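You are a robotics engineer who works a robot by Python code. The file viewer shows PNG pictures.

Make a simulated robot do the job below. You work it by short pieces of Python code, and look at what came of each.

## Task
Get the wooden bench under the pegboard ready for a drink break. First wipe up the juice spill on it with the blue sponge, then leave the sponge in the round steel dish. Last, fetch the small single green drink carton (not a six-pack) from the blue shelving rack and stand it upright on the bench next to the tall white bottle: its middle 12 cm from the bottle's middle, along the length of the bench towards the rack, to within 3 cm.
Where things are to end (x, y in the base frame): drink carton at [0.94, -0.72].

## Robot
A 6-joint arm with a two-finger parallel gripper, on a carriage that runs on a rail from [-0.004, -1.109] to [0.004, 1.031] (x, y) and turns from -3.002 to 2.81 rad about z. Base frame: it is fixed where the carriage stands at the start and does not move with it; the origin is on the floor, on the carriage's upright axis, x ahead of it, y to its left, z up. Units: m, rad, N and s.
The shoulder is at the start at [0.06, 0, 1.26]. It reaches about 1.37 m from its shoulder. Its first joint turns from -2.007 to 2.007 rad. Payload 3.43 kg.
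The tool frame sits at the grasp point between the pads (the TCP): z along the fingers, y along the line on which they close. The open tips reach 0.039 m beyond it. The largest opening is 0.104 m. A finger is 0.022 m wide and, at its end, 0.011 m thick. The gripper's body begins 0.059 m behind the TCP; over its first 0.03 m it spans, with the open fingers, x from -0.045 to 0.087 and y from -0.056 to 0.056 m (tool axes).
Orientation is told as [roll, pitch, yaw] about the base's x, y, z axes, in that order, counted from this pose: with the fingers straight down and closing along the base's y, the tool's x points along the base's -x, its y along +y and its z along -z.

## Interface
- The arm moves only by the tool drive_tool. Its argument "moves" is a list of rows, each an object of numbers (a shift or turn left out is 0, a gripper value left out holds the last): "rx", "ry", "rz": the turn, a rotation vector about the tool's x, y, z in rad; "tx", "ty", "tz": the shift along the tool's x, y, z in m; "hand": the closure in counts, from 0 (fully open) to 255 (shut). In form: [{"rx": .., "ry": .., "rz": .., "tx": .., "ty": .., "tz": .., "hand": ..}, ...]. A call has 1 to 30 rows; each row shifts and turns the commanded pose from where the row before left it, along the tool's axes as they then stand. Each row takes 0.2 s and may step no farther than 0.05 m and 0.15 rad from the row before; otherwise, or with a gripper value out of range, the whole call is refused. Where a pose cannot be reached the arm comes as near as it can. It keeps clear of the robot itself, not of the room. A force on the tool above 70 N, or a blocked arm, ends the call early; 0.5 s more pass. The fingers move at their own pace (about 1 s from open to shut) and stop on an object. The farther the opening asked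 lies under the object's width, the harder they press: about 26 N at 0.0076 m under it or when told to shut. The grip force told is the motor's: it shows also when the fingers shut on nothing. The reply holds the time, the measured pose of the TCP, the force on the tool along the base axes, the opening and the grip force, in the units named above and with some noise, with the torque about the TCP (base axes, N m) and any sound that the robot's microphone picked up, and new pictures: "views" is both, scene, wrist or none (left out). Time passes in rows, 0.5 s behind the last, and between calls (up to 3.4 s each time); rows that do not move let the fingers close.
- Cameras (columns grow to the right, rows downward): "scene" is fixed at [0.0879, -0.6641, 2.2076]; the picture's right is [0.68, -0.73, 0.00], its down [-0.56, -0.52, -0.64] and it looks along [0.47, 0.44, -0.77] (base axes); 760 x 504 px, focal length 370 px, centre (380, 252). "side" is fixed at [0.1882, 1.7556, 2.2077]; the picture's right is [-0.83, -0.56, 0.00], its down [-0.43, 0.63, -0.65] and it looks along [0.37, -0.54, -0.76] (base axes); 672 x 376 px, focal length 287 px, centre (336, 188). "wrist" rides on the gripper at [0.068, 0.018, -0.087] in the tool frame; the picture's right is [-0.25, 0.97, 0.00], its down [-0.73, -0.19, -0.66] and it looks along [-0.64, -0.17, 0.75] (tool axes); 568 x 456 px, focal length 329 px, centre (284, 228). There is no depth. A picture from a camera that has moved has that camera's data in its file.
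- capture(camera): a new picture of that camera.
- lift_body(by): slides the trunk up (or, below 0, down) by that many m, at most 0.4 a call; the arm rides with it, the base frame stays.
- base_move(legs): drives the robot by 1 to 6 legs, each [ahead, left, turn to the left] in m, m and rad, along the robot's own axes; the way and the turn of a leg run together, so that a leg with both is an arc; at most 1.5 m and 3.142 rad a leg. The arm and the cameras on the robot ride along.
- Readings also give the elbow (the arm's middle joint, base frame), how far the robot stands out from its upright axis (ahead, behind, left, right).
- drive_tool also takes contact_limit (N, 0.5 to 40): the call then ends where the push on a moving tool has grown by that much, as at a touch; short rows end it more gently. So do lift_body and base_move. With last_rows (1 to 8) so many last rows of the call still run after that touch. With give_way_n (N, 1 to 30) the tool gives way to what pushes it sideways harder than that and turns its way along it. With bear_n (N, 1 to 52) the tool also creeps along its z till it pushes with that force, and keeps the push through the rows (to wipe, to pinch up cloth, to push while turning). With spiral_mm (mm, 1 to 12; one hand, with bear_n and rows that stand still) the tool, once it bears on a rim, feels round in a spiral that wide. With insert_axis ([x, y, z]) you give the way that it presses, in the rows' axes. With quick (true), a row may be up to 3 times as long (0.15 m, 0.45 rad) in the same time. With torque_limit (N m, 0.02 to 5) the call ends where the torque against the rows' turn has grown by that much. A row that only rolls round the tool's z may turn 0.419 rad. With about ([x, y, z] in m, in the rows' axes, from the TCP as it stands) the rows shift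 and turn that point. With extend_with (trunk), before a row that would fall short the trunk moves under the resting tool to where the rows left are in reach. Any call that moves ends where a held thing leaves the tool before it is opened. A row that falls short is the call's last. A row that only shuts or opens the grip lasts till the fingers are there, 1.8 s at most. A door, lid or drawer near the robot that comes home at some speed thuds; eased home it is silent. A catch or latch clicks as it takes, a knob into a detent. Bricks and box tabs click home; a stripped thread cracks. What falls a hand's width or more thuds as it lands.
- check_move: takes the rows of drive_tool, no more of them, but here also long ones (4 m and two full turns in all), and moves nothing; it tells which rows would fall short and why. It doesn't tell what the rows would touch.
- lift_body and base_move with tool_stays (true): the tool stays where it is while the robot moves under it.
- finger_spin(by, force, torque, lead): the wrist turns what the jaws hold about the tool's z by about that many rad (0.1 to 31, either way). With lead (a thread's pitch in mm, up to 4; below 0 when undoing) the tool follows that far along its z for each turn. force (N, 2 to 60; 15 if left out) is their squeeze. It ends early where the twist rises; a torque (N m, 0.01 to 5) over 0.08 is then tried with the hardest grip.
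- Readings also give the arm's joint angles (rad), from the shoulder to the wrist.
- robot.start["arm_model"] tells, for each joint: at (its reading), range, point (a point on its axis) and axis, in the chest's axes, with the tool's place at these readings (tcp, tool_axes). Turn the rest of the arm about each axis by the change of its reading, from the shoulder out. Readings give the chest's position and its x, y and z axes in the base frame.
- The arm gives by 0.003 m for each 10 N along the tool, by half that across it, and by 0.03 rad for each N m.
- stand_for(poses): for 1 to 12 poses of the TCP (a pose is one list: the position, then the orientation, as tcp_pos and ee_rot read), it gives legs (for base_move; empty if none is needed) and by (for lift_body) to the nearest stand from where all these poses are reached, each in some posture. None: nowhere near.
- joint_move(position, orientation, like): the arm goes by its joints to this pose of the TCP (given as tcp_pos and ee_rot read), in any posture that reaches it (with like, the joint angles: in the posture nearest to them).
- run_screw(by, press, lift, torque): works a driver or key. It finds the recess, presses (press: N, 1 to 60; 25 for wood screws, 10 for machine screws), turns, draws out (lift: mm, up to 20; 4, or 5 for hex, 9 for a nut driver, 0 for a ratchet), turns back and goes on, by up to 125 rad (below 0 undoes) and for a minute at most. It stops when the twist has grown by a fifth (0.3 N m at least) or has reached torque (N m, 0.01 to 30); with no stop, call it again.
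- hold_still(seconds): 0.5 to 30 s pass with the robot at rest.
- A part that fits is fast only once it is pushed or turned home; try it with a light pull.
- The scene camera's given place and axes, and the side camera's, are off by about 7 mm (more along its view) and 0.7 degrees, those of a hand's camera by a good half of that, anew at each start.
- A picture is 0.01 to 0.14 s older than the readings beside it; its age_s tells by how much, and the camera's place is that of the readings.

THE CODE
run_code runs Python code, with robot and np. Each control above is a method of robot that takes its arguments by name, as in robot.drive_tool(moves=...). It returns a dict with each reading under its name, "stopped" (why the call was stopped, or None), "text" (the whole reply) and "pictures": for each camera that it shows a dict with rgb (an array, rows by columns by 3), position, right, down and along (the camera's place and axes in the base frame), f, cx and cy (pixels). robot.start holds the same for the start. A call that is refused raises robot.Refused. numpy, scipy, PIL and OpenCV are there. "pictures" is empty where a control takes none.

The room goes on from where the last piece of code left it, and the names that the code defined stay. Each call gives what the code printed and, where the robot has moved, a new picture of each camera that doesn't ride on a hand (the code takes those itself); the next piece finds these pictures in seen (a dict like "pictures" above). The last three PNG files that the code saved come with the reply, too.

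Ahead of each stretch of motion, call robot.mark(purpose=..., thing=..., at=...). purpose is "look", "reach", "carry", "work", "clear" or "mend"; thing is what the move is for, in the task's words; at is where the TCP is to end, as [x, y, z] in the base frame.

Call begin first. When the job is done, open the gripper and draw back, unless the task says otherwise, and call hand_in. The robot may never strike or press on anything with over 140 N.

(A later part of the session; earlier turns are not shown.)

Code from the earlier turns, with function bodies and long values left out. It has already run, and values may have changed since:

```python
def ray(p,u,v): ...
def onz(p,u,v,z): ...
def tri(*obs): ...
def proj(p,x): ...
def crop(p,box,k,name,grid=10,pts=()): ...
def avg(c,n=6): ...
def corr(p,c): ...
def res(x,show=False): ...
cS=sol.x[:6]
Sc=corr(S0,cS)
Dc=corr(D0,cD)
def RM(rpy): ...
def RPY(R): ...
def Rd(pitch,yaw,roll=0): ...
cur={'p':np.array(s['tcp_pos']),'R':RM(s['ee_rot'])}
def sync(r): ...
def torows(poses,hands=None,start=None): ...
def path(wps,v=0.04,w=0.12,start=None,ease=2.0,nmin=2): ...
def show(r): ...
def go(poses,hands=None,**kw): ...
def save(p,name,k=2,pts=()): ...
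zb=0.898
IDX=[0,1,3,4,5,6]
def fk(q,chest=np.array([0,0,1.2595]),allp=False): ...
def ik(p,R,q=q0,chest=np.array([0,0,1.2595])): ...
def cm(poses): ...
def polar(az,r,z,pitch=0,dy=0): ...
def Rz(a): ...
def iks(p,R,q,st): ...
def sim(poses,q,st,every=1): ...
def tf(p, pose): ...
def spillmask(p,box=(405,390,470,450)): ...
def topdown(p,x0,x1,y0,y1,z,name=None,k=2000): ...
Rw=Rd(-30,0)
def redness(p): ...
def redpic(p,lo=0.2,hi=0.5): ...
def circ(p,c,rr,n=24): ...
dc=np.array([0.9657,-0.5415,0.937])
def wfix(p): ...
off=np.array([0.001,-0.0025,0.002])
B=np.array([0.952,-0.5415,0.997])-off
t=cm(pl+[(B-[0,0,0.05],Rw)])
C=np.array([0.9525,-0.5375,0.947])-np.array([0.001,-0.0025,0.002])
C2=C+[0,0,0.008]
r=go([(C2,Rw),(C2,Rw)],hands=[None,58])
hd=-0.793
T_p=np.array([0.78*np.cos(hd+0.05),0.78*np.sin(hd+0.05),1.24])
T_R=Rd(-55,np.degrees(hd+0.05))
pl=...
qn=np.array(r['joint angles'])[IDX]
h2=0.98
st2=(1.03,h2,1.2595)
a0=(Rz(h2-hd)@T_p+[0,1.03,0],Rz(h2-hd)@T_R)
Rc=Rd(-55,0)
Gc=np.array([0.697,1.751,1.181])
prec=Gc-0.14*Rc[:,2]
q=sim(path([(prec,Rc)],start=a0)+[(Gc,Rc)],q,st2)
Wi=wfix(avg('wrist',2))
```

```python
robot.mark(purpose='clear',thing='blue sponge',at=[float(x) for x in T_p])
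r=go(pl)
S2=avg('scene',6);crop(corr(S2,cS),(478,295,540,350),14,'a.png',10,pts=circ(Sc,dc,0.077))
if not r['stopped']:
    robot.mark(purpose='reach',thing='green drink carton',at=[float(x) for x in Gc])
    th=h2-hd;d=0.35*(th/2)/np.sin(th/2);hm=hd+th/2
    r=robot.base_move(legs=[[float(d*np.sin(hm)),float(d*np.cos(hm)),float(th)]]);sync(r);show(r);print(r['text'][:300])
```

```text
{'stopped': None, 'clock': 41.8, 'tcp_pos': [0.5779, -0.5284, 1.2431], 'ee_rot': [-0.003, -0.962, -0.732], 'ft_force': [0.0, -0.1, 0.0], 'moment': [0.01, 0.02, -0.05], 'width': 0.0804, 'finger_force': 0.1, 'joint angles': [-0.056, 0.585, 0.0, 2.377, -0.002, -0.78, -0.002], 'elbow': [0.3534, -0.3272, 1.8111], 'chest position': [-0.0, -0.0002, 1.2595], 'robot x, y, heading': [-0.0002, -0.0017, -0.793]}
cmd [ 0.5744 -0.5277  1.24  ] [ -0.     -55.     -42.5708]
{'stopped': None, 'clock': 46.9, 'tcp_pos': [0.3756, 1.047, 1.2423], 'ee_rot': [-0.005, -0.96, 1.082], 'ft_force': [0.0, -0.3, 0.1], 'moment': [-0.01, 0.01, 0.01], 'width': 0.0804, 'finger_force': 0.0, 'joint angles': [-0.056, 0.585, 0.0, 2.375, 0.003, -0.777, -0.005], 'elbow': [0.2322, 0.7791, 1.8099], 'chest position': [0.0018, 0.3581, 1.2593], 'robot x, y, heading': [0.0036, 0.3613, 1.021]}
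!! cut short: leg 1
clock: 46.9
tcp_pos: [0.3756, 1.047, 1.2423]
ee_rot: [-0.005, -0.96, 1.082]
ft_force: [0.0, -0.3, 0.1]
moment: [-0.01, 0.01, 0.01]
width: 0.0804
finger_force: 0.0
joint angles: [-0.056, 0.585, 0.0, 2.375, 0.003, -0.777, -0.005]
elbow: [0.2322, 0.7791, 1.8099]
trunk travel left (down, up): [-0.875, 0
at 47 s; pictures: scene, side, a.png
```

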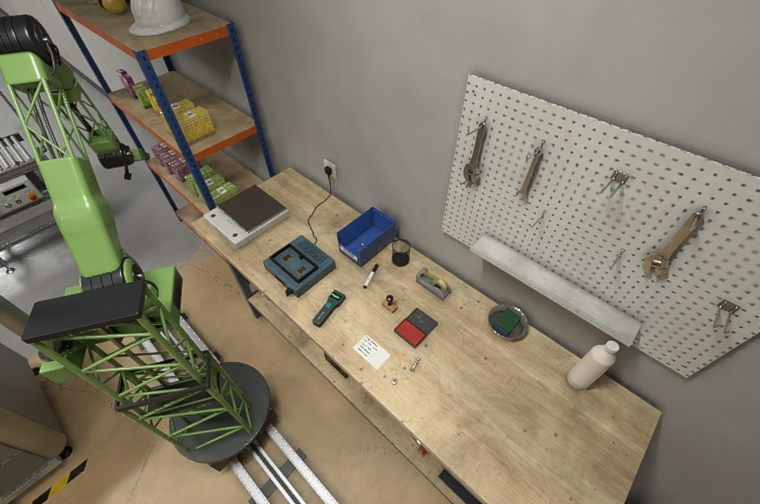

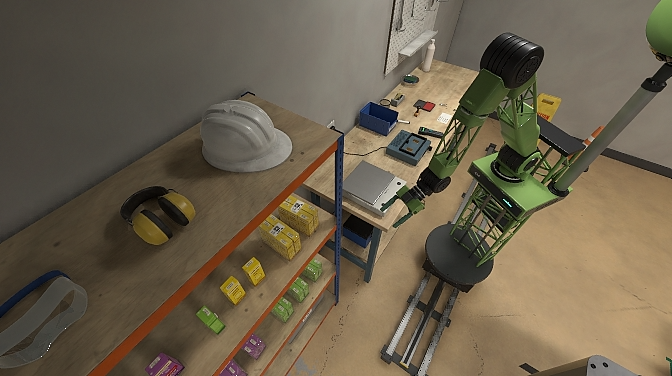

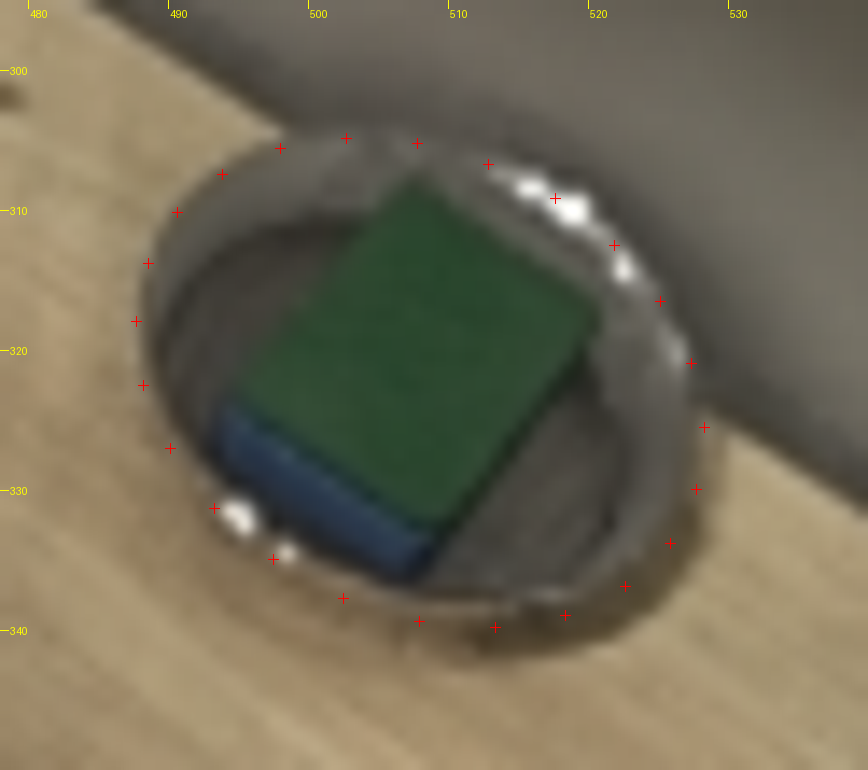

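```python
h=r['robot x, y, heading'][2];d=0.995-r['robot x, y, heading'][1]
r=robot.base_move(legs=[[float(d*np.sin(h+0.004)),float(d*np.cos(h+0.004)),0.0]]);sync(r);show(r)
Wj=wfix(avg('wrist',3));save(Wj,'a.png')
pl=path([(prec,Rc)],v=0.04,w=0.14)
t=cm(pl+[(Gc,Rc)]);print(t)
if 'every row' in t and not r['stopped']:
    r=go(pl)
    Wk=wfix(avg('wrist',4))
    box=[[x,y,z] for x in(0.677,0.735) for y in (1.733,1.768) for z in (1.096,1.22)]
    save(Wk,'b.png',pts=[proj(Wk,b) for b in box])
```

```text
{'stopped': None, 'clock': 50.7, 'tcp_pos': [0.3731, 1.6927, 1.2421], 'ee_rot': [-0.005, -0.958, 1.089], 'ft_force': [0.0, -0.1, 0.2], 'moment': [0.03, -0.01, 0.01], 'width': 0.0804, 'finger_force': 0.0, 'joint angles': [-0.056, 0.585, 0.0, 2.375, 0.003, -0.777, -0.005], 'elbow': [0.2321, 1.4231, 1.8102], 'chest position': [0.0027, 1.0014, 1.2596], 'robot x, y, heading': [0.0037, 1.001, 1.027]}
every row is in reach
{'stopped': None, 'clock': 53.2, 'tcp_pos': [0.5824, 1.7515, 1.2609], 'ee_rot': [-0.009, -0.959, 0.007], 'ft_force': [0.2, -0.5, 0.1], 'moment': [0.01, 0.02, -0.01], 'width': 0.0804, 'finger_force': 0.0, 'joint angles': [-0.052, 0.737, 0.0, 1.815, 1.573, -0.808, -0.752], 'elbow': [0.2666, 1.4909, 1.7397], 'chest position': [0.0028, 1.0016, 1.2596], 'robot x, y, heading': [0.0037, 1.0014, 1.027]}
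cmd [0.5823 1.751  1.2613] [  0. -55.   0.]
at 53 s; pictures: scene, side, a.png, b.png
```

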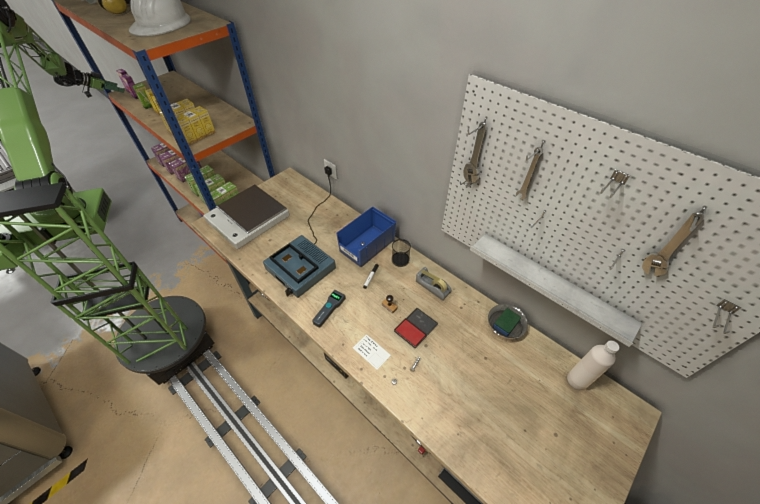

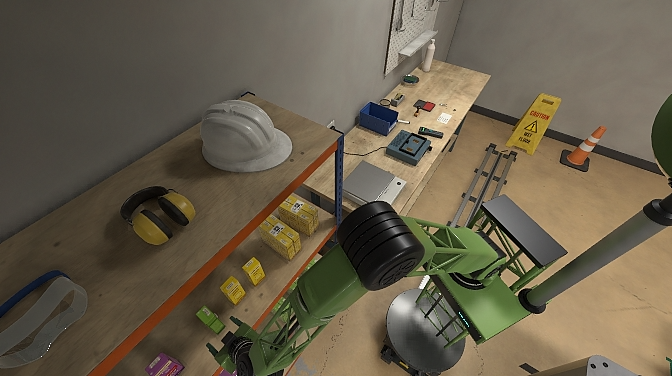

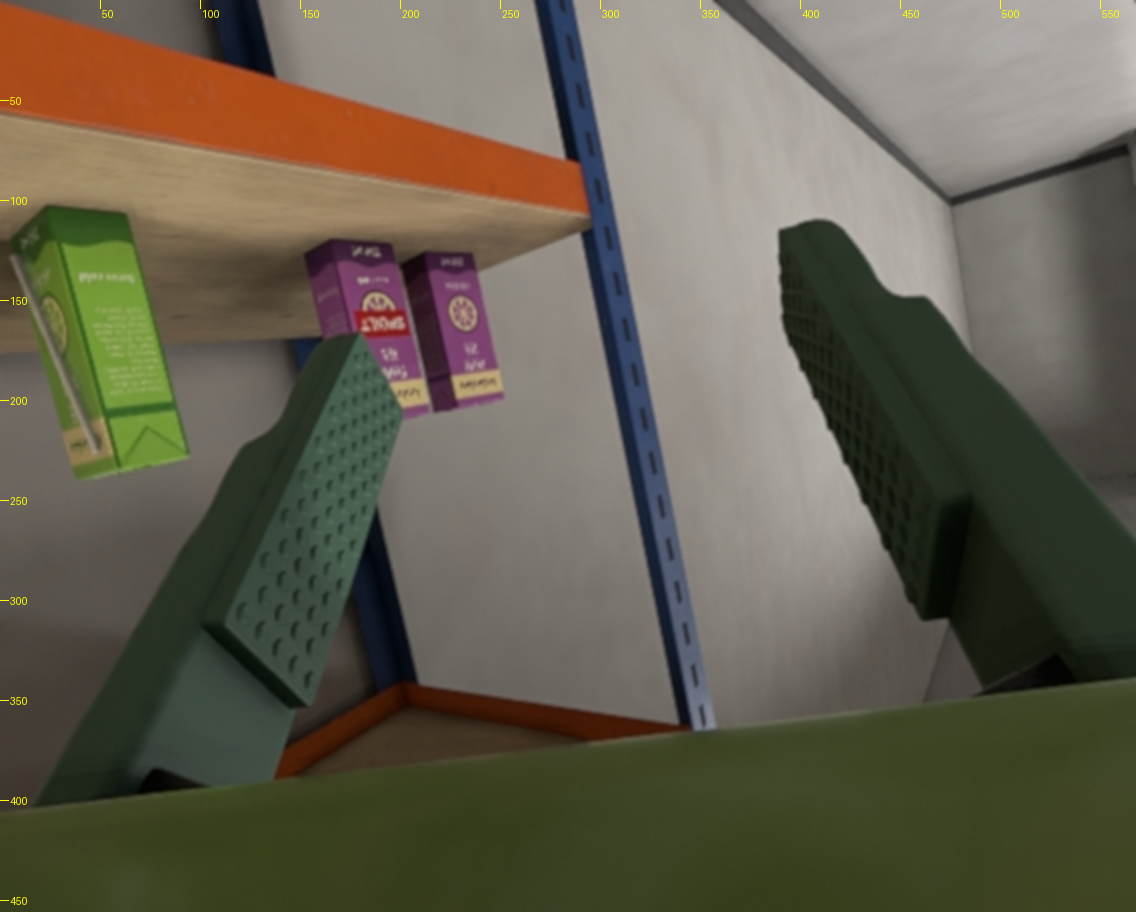

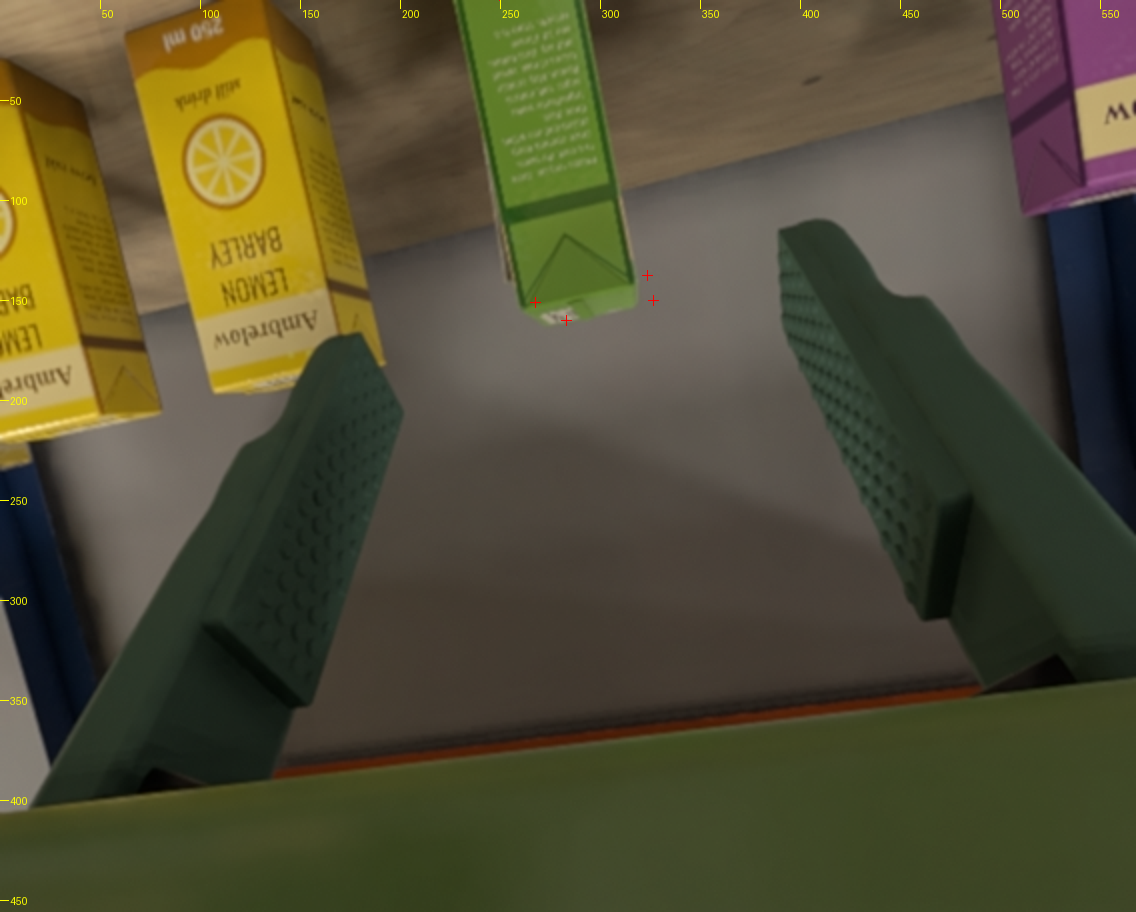

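```python
print('ft-',tri((Wk,260,153.5),(Wj,59,235.5)))
print('ft+',tri((Wk,317.5,141.5),(Wj,94.5,228)))
print('bt-',tri((Wk,277,162.5),(Wj,38,239)))
def onx(p,u,v,x):
    o,d=ray(p,u,v); return o+d*(x-o[0])/d[0]
print('fb',onz(Wj,24,103,1.096),onz(Wj,63.5,106.5,1.096),onz(Wj,5,120,1.096))
print([onx(Wk,*uv,0.677) for uv in [(260,153.5),(317.5,141.5),(227,0),(291,0)]])
print([onx(Wk,*uv,0.731) for uv in [(277,162.5),(319,153)]])
crop(Wk,(215,60,345,175),8,'a.png',10)
crop(Wj,(0,90,110,250),6,'b.png',10)
```

```text
ft- (array([0.6783, 1.7274, 1.2208]), [0.0007, 0.0007])
ft+ (array([0.6858, 1.7637, 1.2198]), [0.0, 0.0])
bt- (array([0.7391, 1.7271, 1.2193]), [0.0006, 0.0006])
fb [0.671  1.7257 1.096 ] [0.6699 1.7578 1.096 ] [0.7214 1.7223 1.096 ]
[array([0.677 , 1.7278, 1.2203]), array([0.677 , 1.764 , 1.2213]), array([0.677 , 1.7276, 1.1282]), array([0.677 , 1.7647, 1.1391])]
[array([0.731 , 1.7284, 1.221 ]), array([0.731 , 1.7618, 1.2212])]
at 53 s; pictures: a.png, b.png
```

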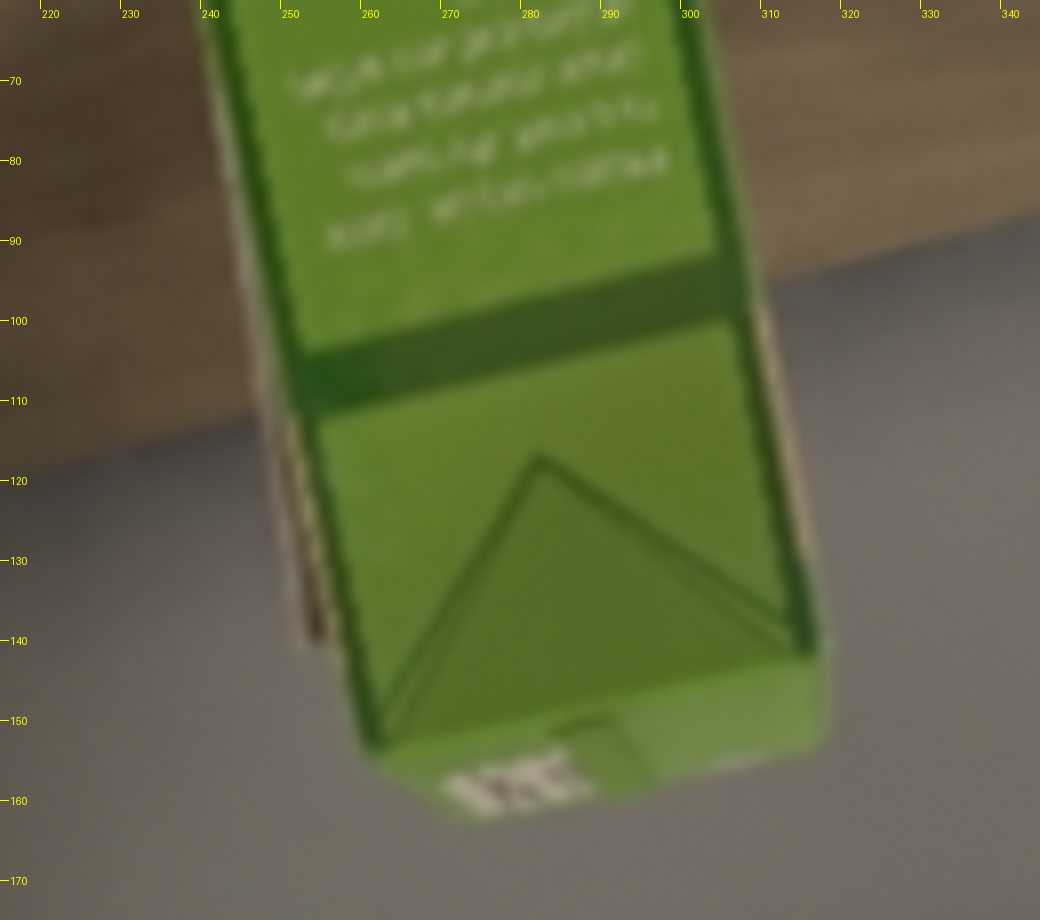

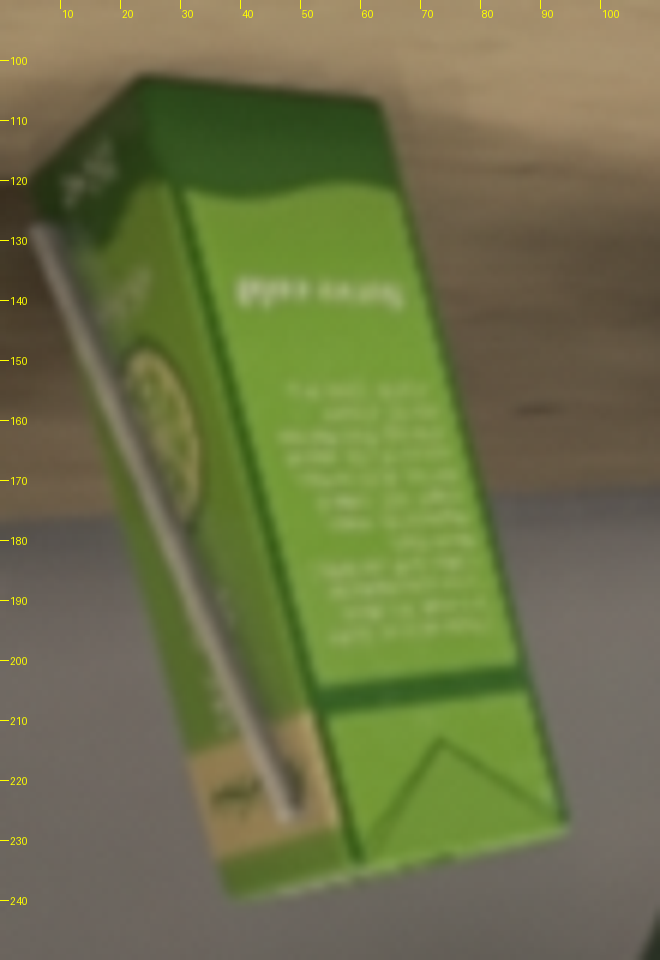

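```python
cur['p']=np.array(r['tcp_pos']);cur['R']=RM(r['ee_rot'])
Rc=Rd(-55,-1.5);Gc=np.array([0.697,1.7452,1.180])
robot.mark(purpose='reach',thing='green drink carton',at=[float(x) for x in Gc])
pl=path([(Gc,Rc)],v=0.03)
r=go(pl+[pl[-1]],hands=[70]*len(pl)+[178])
rg=r
Wl=wfix(avg('wrist',3));save(Wl,'a.png')
```

```text
{'stopped': None, 'clock': 56.9, 'tcp_pos': [0.6957, 1.7447, 1.1801], 'ee_rot': [0.008, -0.962, -0.035], 'ft_force': [0.8, -0.5, 2.1], 'moment': [-0.02, -0.03, 0.04], 'width': 0.0401, 'finger_force': 25.0, 'joint angles': [0.068, 0.878, 0.0, 1.691, 1.47, -0.759, -0.712], 'elbow': [0.3567, 1.5122, 1.6639], 'chest position': [0.0028, 1.0015, 1.2596], 'robot x, y, heading': [0.0037, 1.0014, 1.027]}
cmd [0.697  1.7452 1.18  ] [  0.  -55.   -1.5]
at 57 s; pictures: scene, side, a.png
```

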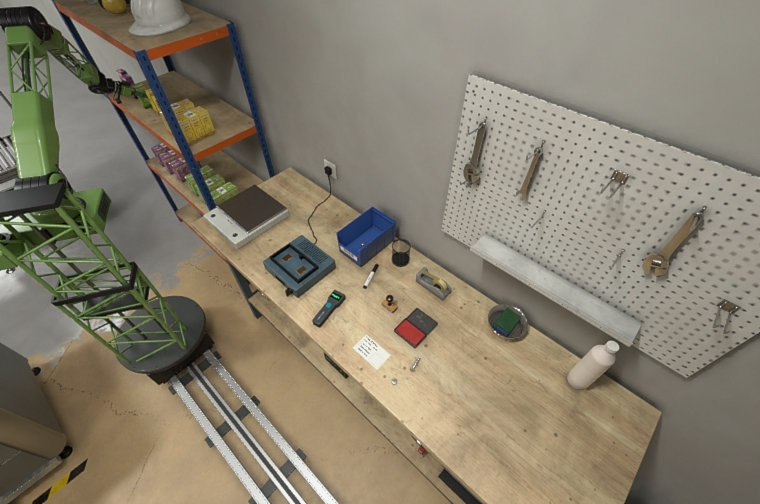

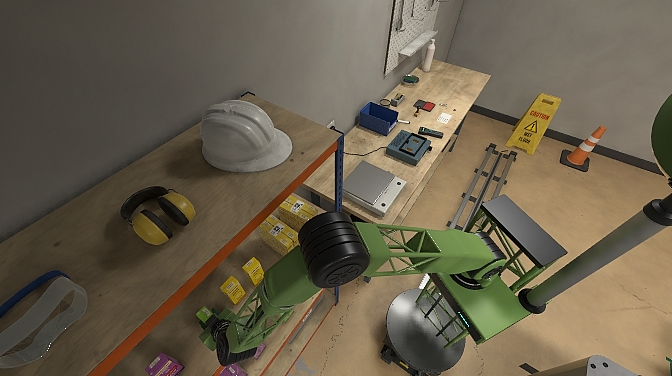

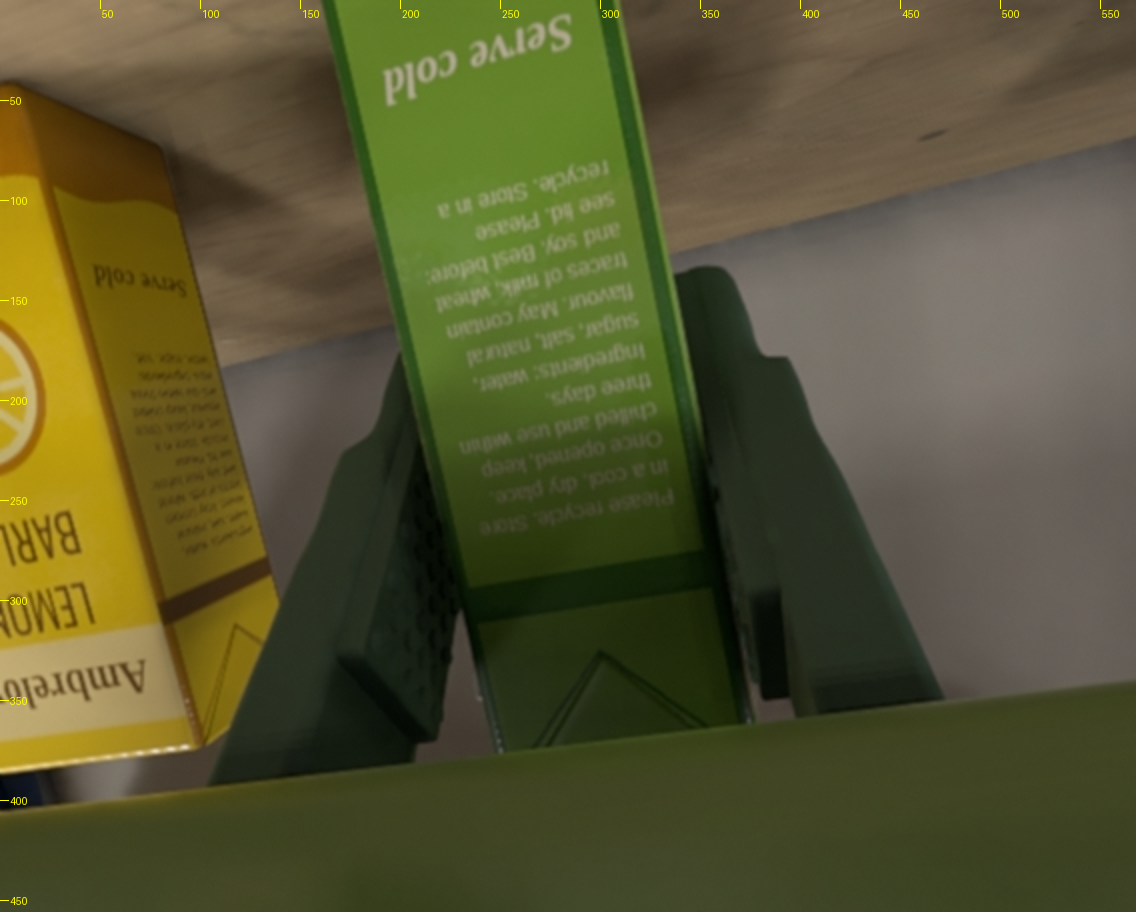

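```python
robot.mark(purpose='carry',thing='green drink carton',at=[0.932,-0.717,0.982])
hh=1.027
T2=np.array([0.003+0.79*np.cos(hh+0.03),1.0015+0.79*np.sin(hh+0.03),1.215]);T2R=Rd(-55,np.degrees(hh+0.03))
pl=path([(Gc+[-0.008,0,0.024],Rc),([0.58,1.742,1.214],Rd(-55,3)),(T2,T2R)],v=0.04,w=0.13)
qn=np.array(r['joint angles'])[IDX]
q=sim(pl,qn,(1.0015,hh,1.2595),2);t=cm(pl);print(t)
h3=-0.45;y3=-0.25;st3=(y3,h3,1.2595)
a0=(Rz(h3-hh)@(T2-[0,1.0015,0])+[0,y3,0],Rz(h3-hh)@T2R);print(a0[0])
Rp=Rd(-55,-20)
q=sim(path([([0.82,-0.675,1.04],Rp),([0.932,-0.717,1.0],Rp),([0.932,-0.717,0.982],Rp)],start=a0),q,st3,2)
if 'every row' in t:
    r=go(pl)
    Wm=wfix(avg('wrist',3));save(Wm,'a.png')
```

```text
[0.6945 1.7452 1.1921] [ -0. -55.  -2.] [ 0.07  0.87  1.68  1.49 -0.76 -0.75] 0.0
[0.6414 1.7443 1.2115] [  0. -55.   1.] [ 0.02  0.81  1.77  1.46 -0.76 -0.7 ] 0.0
[0.5701 1.7414 1.2141] [ -0. -55.   5.] [-0.05  0.77  1.9   1.37 -0.77 -0.58] 0.0
[0.5141 1.7347 1.2145] [  0. -55.  19.] [-0.07  0.72  2.05  1.03 -0.72 -0.39] 0.0
[0.4638 1.7235 1.2148] [ -0. -55.  33.] [-0.08  0.68  2.18  0.68 -0.73 -0.21] 0.0
[0.422  1.7082 1.215 ] [ -0. -55.  47.] [-0.07  0.65  2.29  0.33 -0.77 -0.08] 0.0
[0.3955 1.6928 1.215 ] [  0. -55.  58.] [-0.04  0.64  2.36  0.05 -0.81 -0.01] 0.0
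[0.3913 1.6895 1.215 ] [  0. -55.  61.] [-0.03  0.64  2.37 -0.   -0.82  0.  ] 0.0
every row is in reach
[ 0.7216 -0.5751  1.215 ]
[ 0.7234 -0.5805  1.2038] [ -0. -55. -24.] [-0.02  0.66  2.36 -0.01 -0.84  0.  ] 0.0
[ 0.7387 -0.6077  1.1493] [  0. -55. -23.] [ 0.02  0.76  2.32 -0.07 -0.89  0.01] 0.0
[ 0.7709 -0.6404  1.0898] [  0. -55. -22.] [ 0.05  0.87  2.22 -0.13 -0.9   0.01] 0.0
[ 0.818  -0.6737  1.0415] [  0. -55. -20.] [ 0.06  0.96  2.07 -0.18 -0.85  0.02] 0.0
[ 0.8846 -0.7016  1.0221] [  0. -55. -20.] [ 0.05  1.02  1.9  -0.19 -0.74  0.05] 0.0
[ 0.932  -0.717   0.9946] [  0. -55. -20.] [ 0.04  1.08  1.77 -0.19 -0.67  0.07] 0.0
[ 0.932 -0.717  0.982] [  0. -55. -20.] [ 0.04  1.1   1.76 -0.18 -0.68  0.06] 0.0
{'stopped': None, 'clock': 60.2, 'tcp_pos': [0.3898, 1.689, 1.2157], 'ee_rot': [0.005, -0.966, 1.05], 'ft_force': [1.4, -0.3, -2.1], 'moment': [-0.03, -0.01, 0.02], 'width': 0.0401, 'finger_force': 25.6, 'joint angles': [-0.033, 0.637, 0.0, 2.377, 0.005, -0.84, 0.003], 'elbow': [0.249, 1.4458, 1.7856], 'chest position': [0.0029, 1.0017, 1.2596], 'robot x, y, heading': [0.0037, 1.0014, 1.027]}
cmd [0.3913 1.6895 1.215 ] [  0.     -55.      60.5616]
at 60 s; pictures: scene, side, a.png
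```

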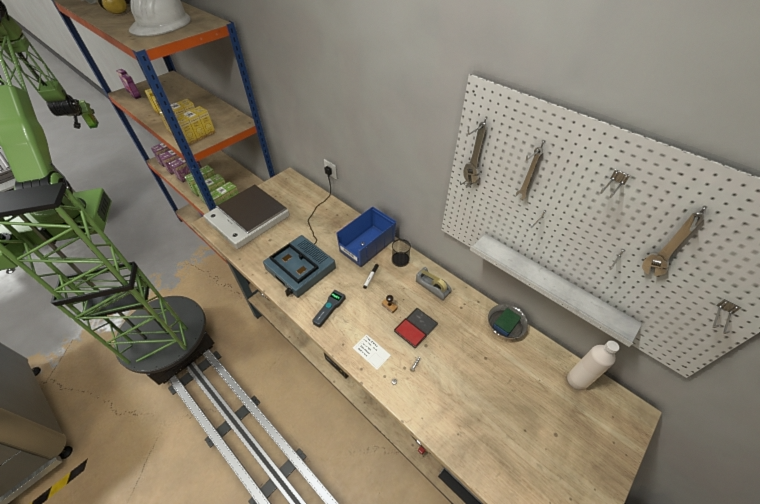

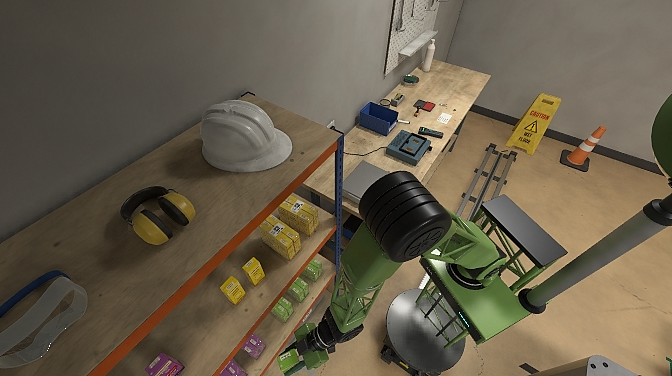

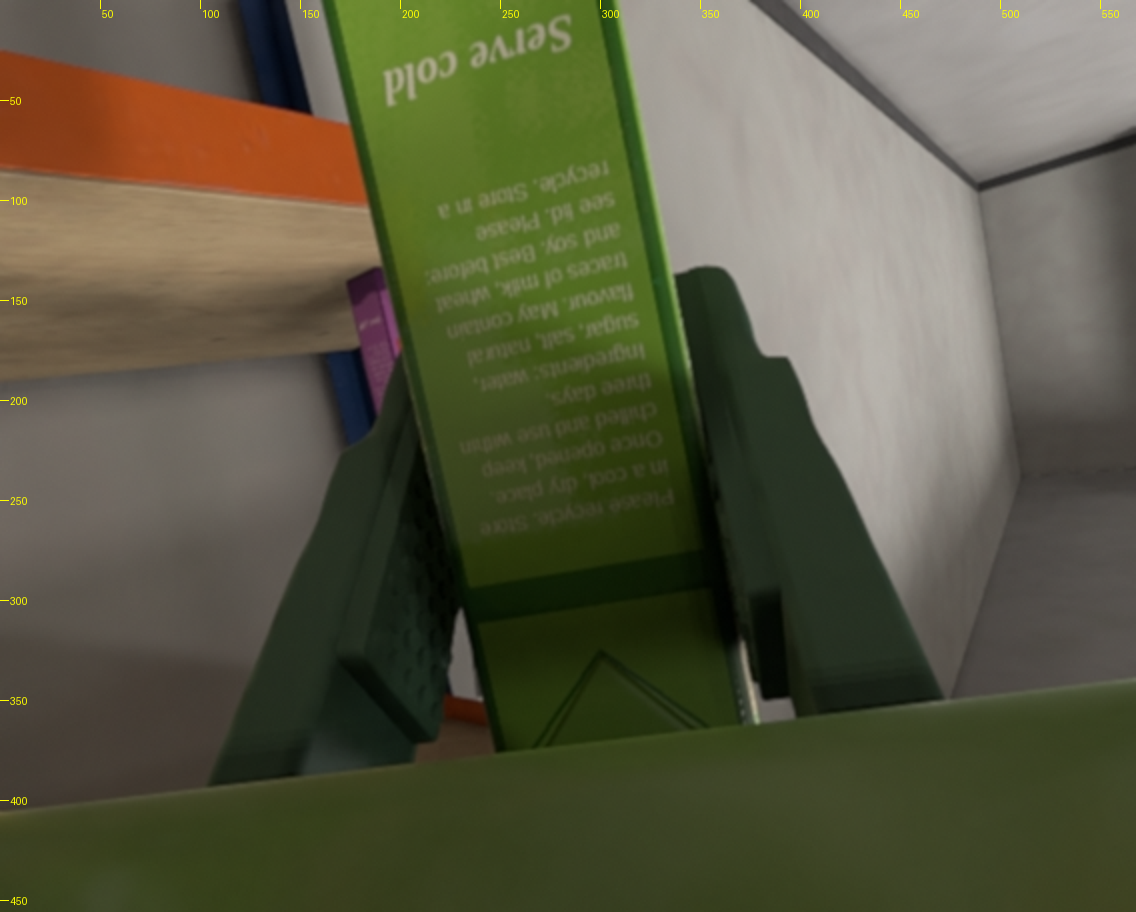

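```python
robot.mark(purpose='carry',thing='green drink carton',at=[0.932,-0.717,0.982])
h=1.027+0.002;d1=-0.62
th=-0.43-1.027;d2=-0.62*(th/2)/np.sin(th/2);hm=h+th/2
r=robot.base_move(legs=[[float(d1*np.sin(h)),float(d1*np.cos(h)),0.0],[float(d2*np.sin(hm)),float(d2*np.cos(hm)),float(th)]]);sync(r);show(r)
Wn=wfix(avg('wrist',3));save(Wn,'a.png')
S3=avg('scene',6);S3c=corr(S3,cS)
bc=np.array([0.9438,-0.8404])
crop(Sc,(555,330,630,400),12,'b.png',10,pts=circ(Sc,[*bc,zb],0.038)+circ(Sc,[*bc,1.115],0.038)+circ(Sc,[*bc,1.1725],0.019,12))
```

```text
{'stopped': None, 'clock': 67.6, 'tcp_pos': [0.7025, -0.588, 1.2145], 'ee_rot': [0.003, -0.969, -0.481], 'ft_force': [0.6, -0.4, -2.2], 'moment': [-0.03, 0.01, 0.0], 'width': 0.0401, 'finger_force': 24.8, 'joint angles': [-0.031, 0.637, 0.0, 2.377, 0.005, -0.841, 0.002], 'elbow': [0.452, -0.464, 1.7858], 'chest position': [-0.0025, -0.2299, 1.261], 'robot x, y, heading': [-0.0001, -0.2291, -0.504]}
!! cut short: leg 2
at 68 s; pictures: scene, side, a.png, b.png
```

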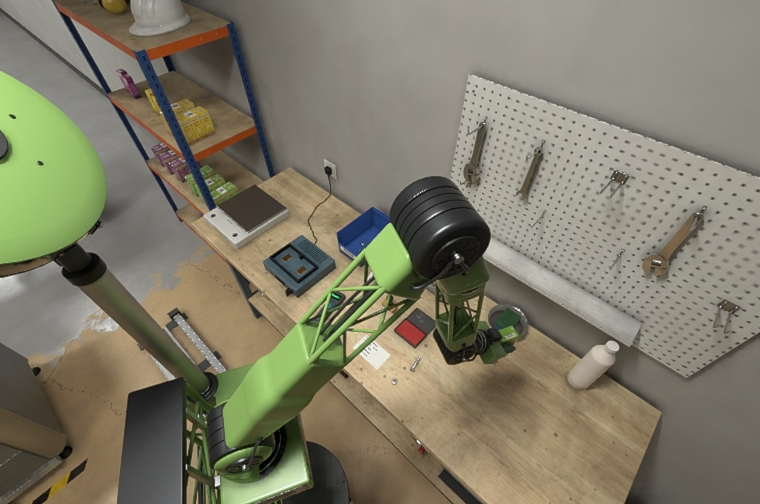

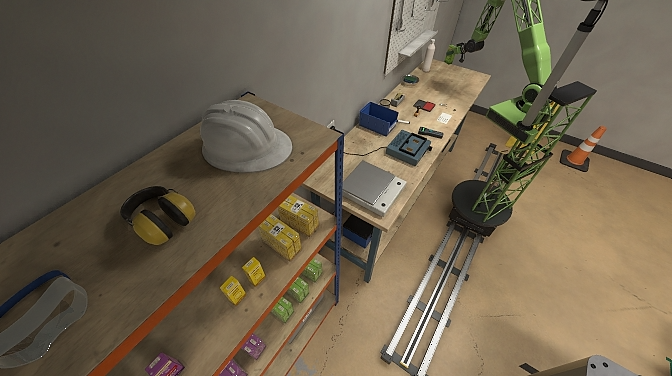

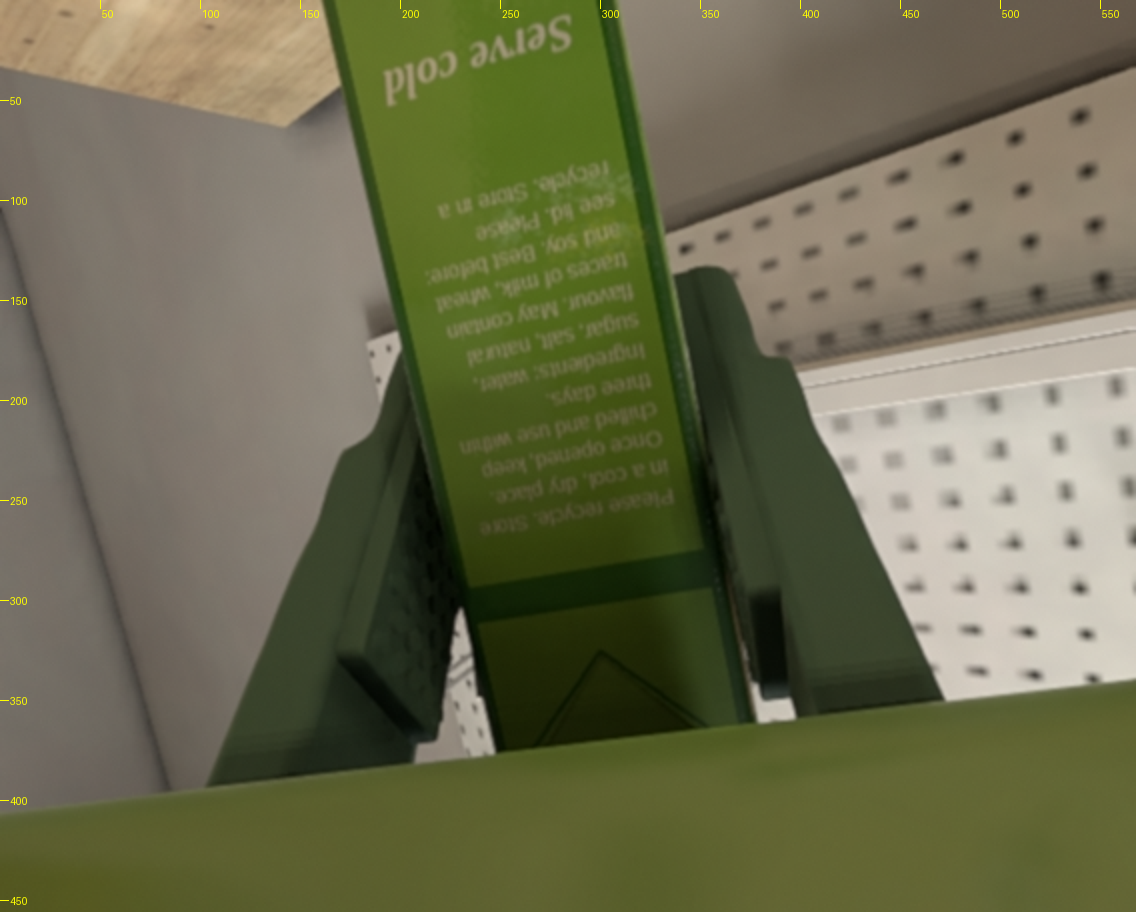

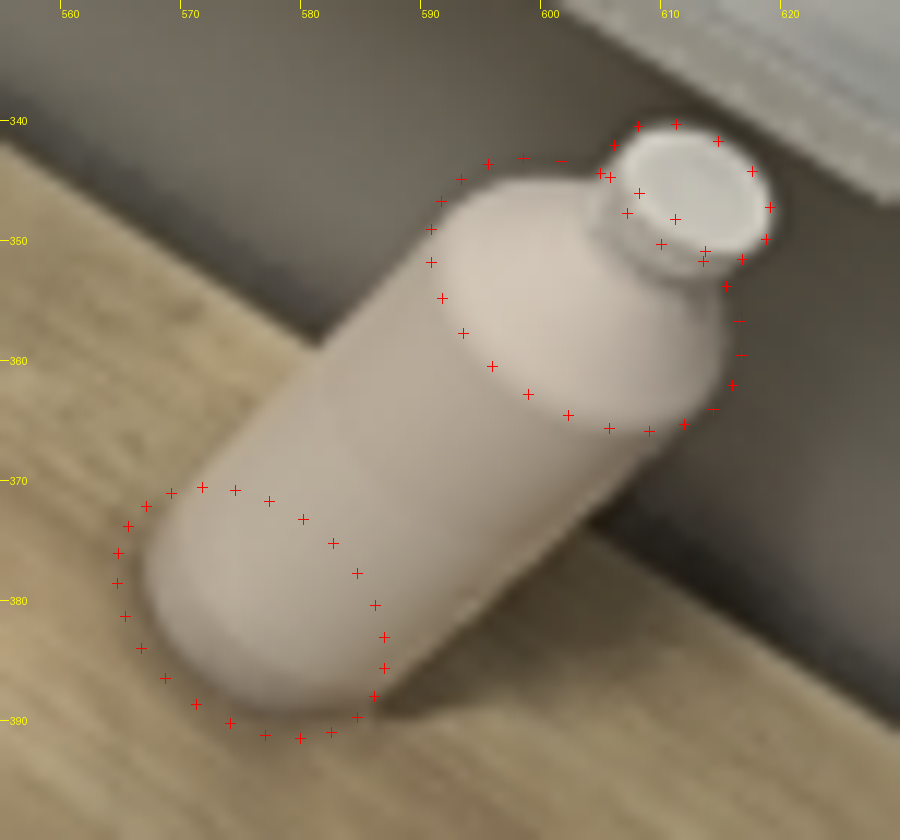

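```python
Rp=RM([0.004,-0.960,np.radians(-20)])
Pp=np.array([0.933,-0.717,0.982])
robot.mark(purpose='carry',thing='green drink carton',at=[float(x) for x in Pp])
pl=path([([0.82,-0.672,1.05],Rp),([0.91,-0.708,1.012],Rp),(Pp+[0,0,0.010],Rp)],v=0.04)
t=cm(pl+[(Pp,Rp)]);print(t)
if 'every row' in t:
    r=go(pl)
    if not r['stopped']:
        dn=[(Pp+[0,0,0.010-0.0025*i],Rp) for i in range(1,8)]
        r=go(dn,contact_limit=3)
        print(r['text'][:200])
    Wo=wfix(avg('wrist',3));save(Wo,'a.png')
    S4=corr(avg('scene',6),cS);crop(S4,(490,290,640,410),8,'b.png',10,pts=[proj(S4,[0.942,-0.72,zb])])
```

```text
every row is in reach
{'stopped': None, 'clock': 70.2, 'tcp_pos': [0.9319, -0.7163, 0.9927], 'ee_rot': [0.001, -0.96, -0.348], 'ft_force': [-0.4, 0.6, -2.3], 'moment': [-0.01, 0.01, 0.01], 'width': 0.0401, 'finger_force': 25.6, 'joint angles': [0.007, 1.087, 0.0, 1.74, -0.22, -0.653, 0.084], 'elbow': [0.6037, -0.5668, 1.5396], 'chest position': [-0.0025, -0.2301, 1.261], 'robot x, y, heading': [-0.0001, -0.2293, -0.504]}
cmd [ 0.933 -0.717  0.992] [  0.2292 -55.0039 -20.    ]
{'stopped': "stopped in row 5: the force on the tool changed by as much as was asked; the commanded pose now lies on the row's line, as far along as the tool got", 'clock': 71.7, 'tcp_pos': [0.9331, -0.7172, 0.9844], 'ee_rot': [0.001, -0.96, -0.348], 'ft_force': [0.4, 0.0, -3.0], 'moment': [0.02, 0.02, 0.02], 'width': 0.0401, 'finger_force': 25.8, 'joint angles': [0.007, 1.101, 0.0, 1.733, -0.218, -0.66, 0.08], 'elbow': [0.6092, -0.5688, 1.5274], 'chest position': [-0.0023, -0.2301, 1.2609], 'robot x, y, heading': [-0.0001, -0.2293, -0.504]}
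cmd [ 0.9331 -0.7172  0.9844] [  0.0573 -55.0039 -19.9389]
clock: 71.7
tcp_pos: [0.9331, -0.7172, 0.9844]
ee_rot: [0.001, -0.96, -0.348]
ft_force: [0.4, 0.0, -3.0]
moment: [0.02, 0.02, 0.02]
width: 0.0401
finger_force: 25.8
joint angles: [0.007, 1.101, 0.0, 1
at 72 s; pictures: scene, side, a.png, b.png
```

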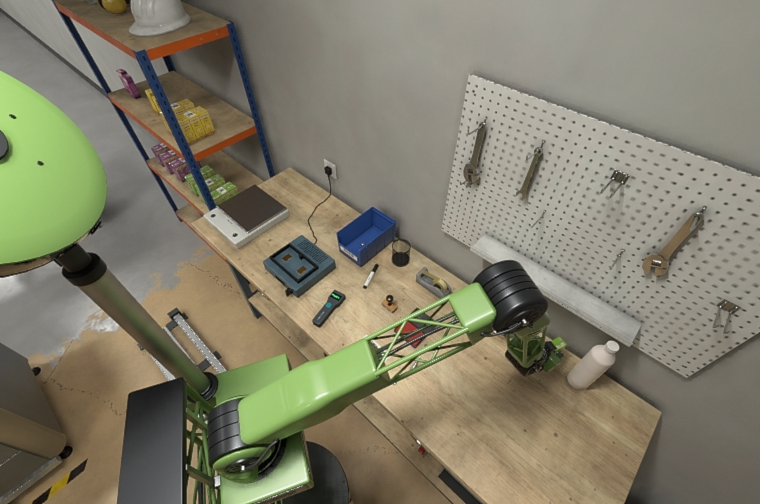

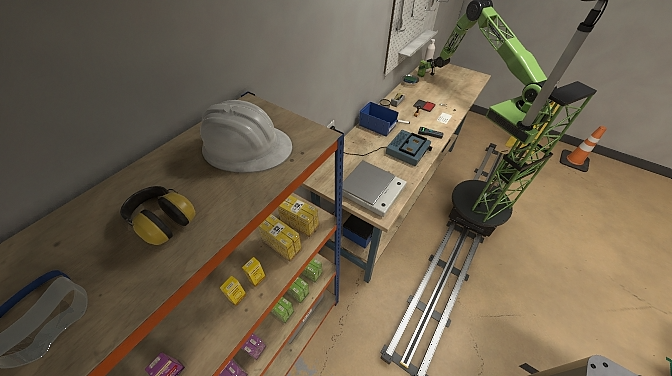

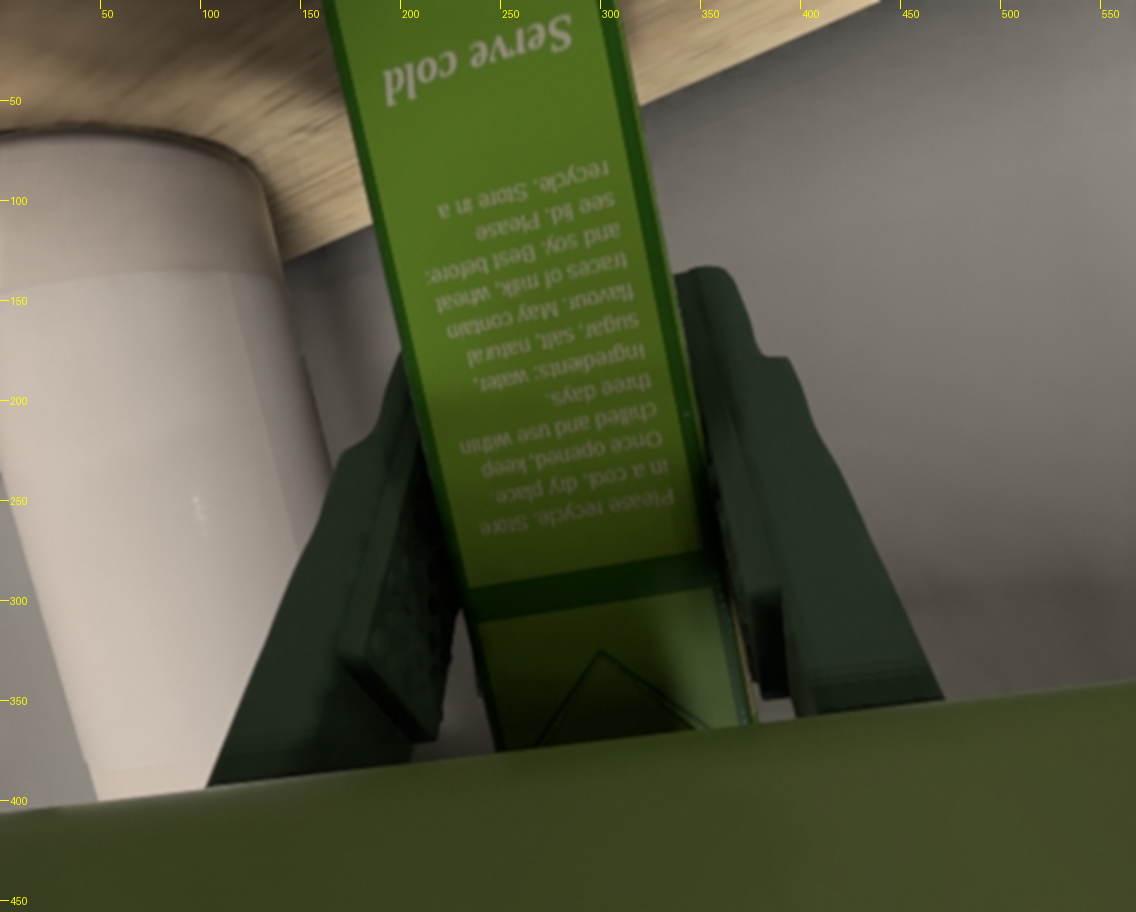

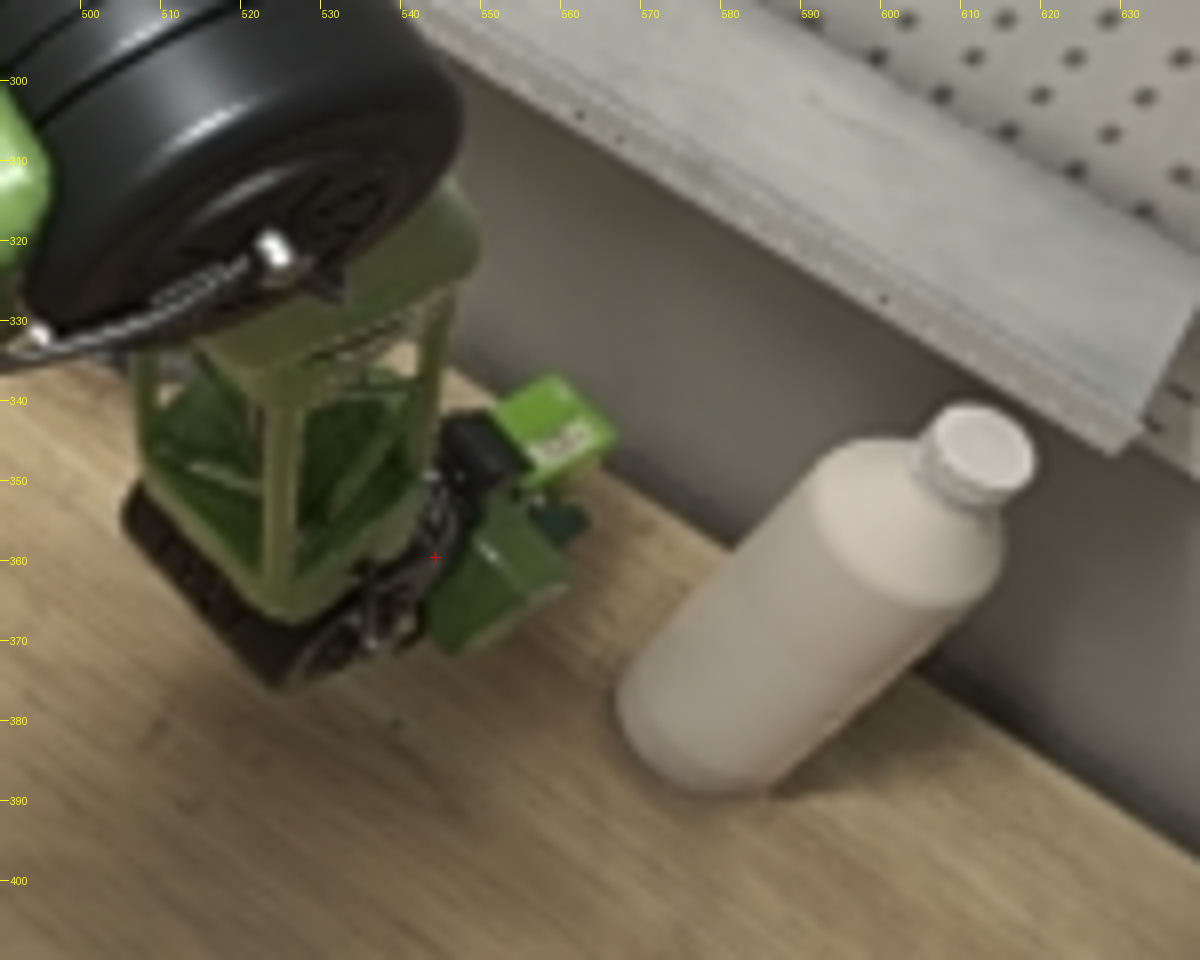

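```python
Pd=cur['p']-[0,0,0.0015];Rr=cur['R']
r=go([(Pd,Rr)])
if r['ft_force'][2]>-1.6:
    back=Pd-0.17*Rr[:,2]
    robot.mark(purpose='clear',thing='green drink carton',at=[float(x) for x in back])
    r=go([(Pd,Rr)],hands=[70])
    pl=path([(back,Rr)],v=0.04)
    r=go(pl,hands=[None,None,None]+[0]*(len(pl)-3))
    Wp=wfix(avg('wrist',3));save(Wp,'a.png')
    S5=corr(avg('scene',8),cS);crop(S5,(470,280,640,410),7,'b.png',10,pts=[proj(S5,[0.94,-0.72,zb+0.125])])
```

```text
{'stopped': None, 'clock': 72.2, 'tcp_pos': [0.9327, -0.7168, 0.9843], 'ee_rot': [0.003, -0.96, -0.349], 'ft_force': [-0.5, 0.3, 2.8], 'moment': [0.08, 0.22, 0.0], 'width': 0.0401, 'finger_force': 24.8, 'joint angles': [0.007, 1.101, 0.0, 1.733, -0.218, -0.658, 0.082], 'elbow': [0.6092, -0.5688, 1.5274], 'chest position': [-0.0027, -0.23, 1.2611], 'robot x, y, heading': [-0.0001, -0.2293, -0.504]}
cmd [ 0.9331 -0.7172  0.9829] [  0.0573 -55.0039 -19.9389]
{'stopped': None, 'clock': 73.8, 'tcp_pos': [0.9327, -0.7169, 0.9843], 'ee_rot': [0.001, -0.958, -0.347], 'ft_force': [0.0, 0.0, -0.4], 'moment': [-0.01, 0.01, -0.02], 'width': 0.0757, 'finger_force': 0.0, 'joint angles': [0.007, 1.101, 0.0, 1.735, -0.218, -0.658, 0.08], 'elbow': [0.6092, -0.5688, 1.5274], 'chest position': [-0.0025, -0.2301, 1.261], 'robot x, y, heading': [-0.0001, -0.2293, -0.504]}
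cmd [ 0.9331 -0.7172  0.9829] [  0.0573 -55.0039 -19.9389]
{'stopped': None, 'clock': 75.7, 'tcp_pos': [0.8001, -0.6705, 1.0793], 'ee_rot': [0.001, -0.96, -0.348], 'ft_force': [0.3, 0.2, -0.1], 'moment': [0.0, 0.0, -0.01], 'width': 0.104, 'finger_force': 0.1, 'joint angles': [0.04, 0.904, 0.0, 2.093, -0.22, -0.819, 0.04], 'elbow': [0.5415, -0.5524, 1.6488], 'chest position': [-0.0025, -0.2301, 1.261], 'robot x, y, heading': [-0.0001, -0.2293, -0.504]}
cmd [ 0.8021 -0.6699  1.0804] [  0.0573 -55.0039 -19.9389]
at 76 s; pictures: scene, side, a.png, b.png
```

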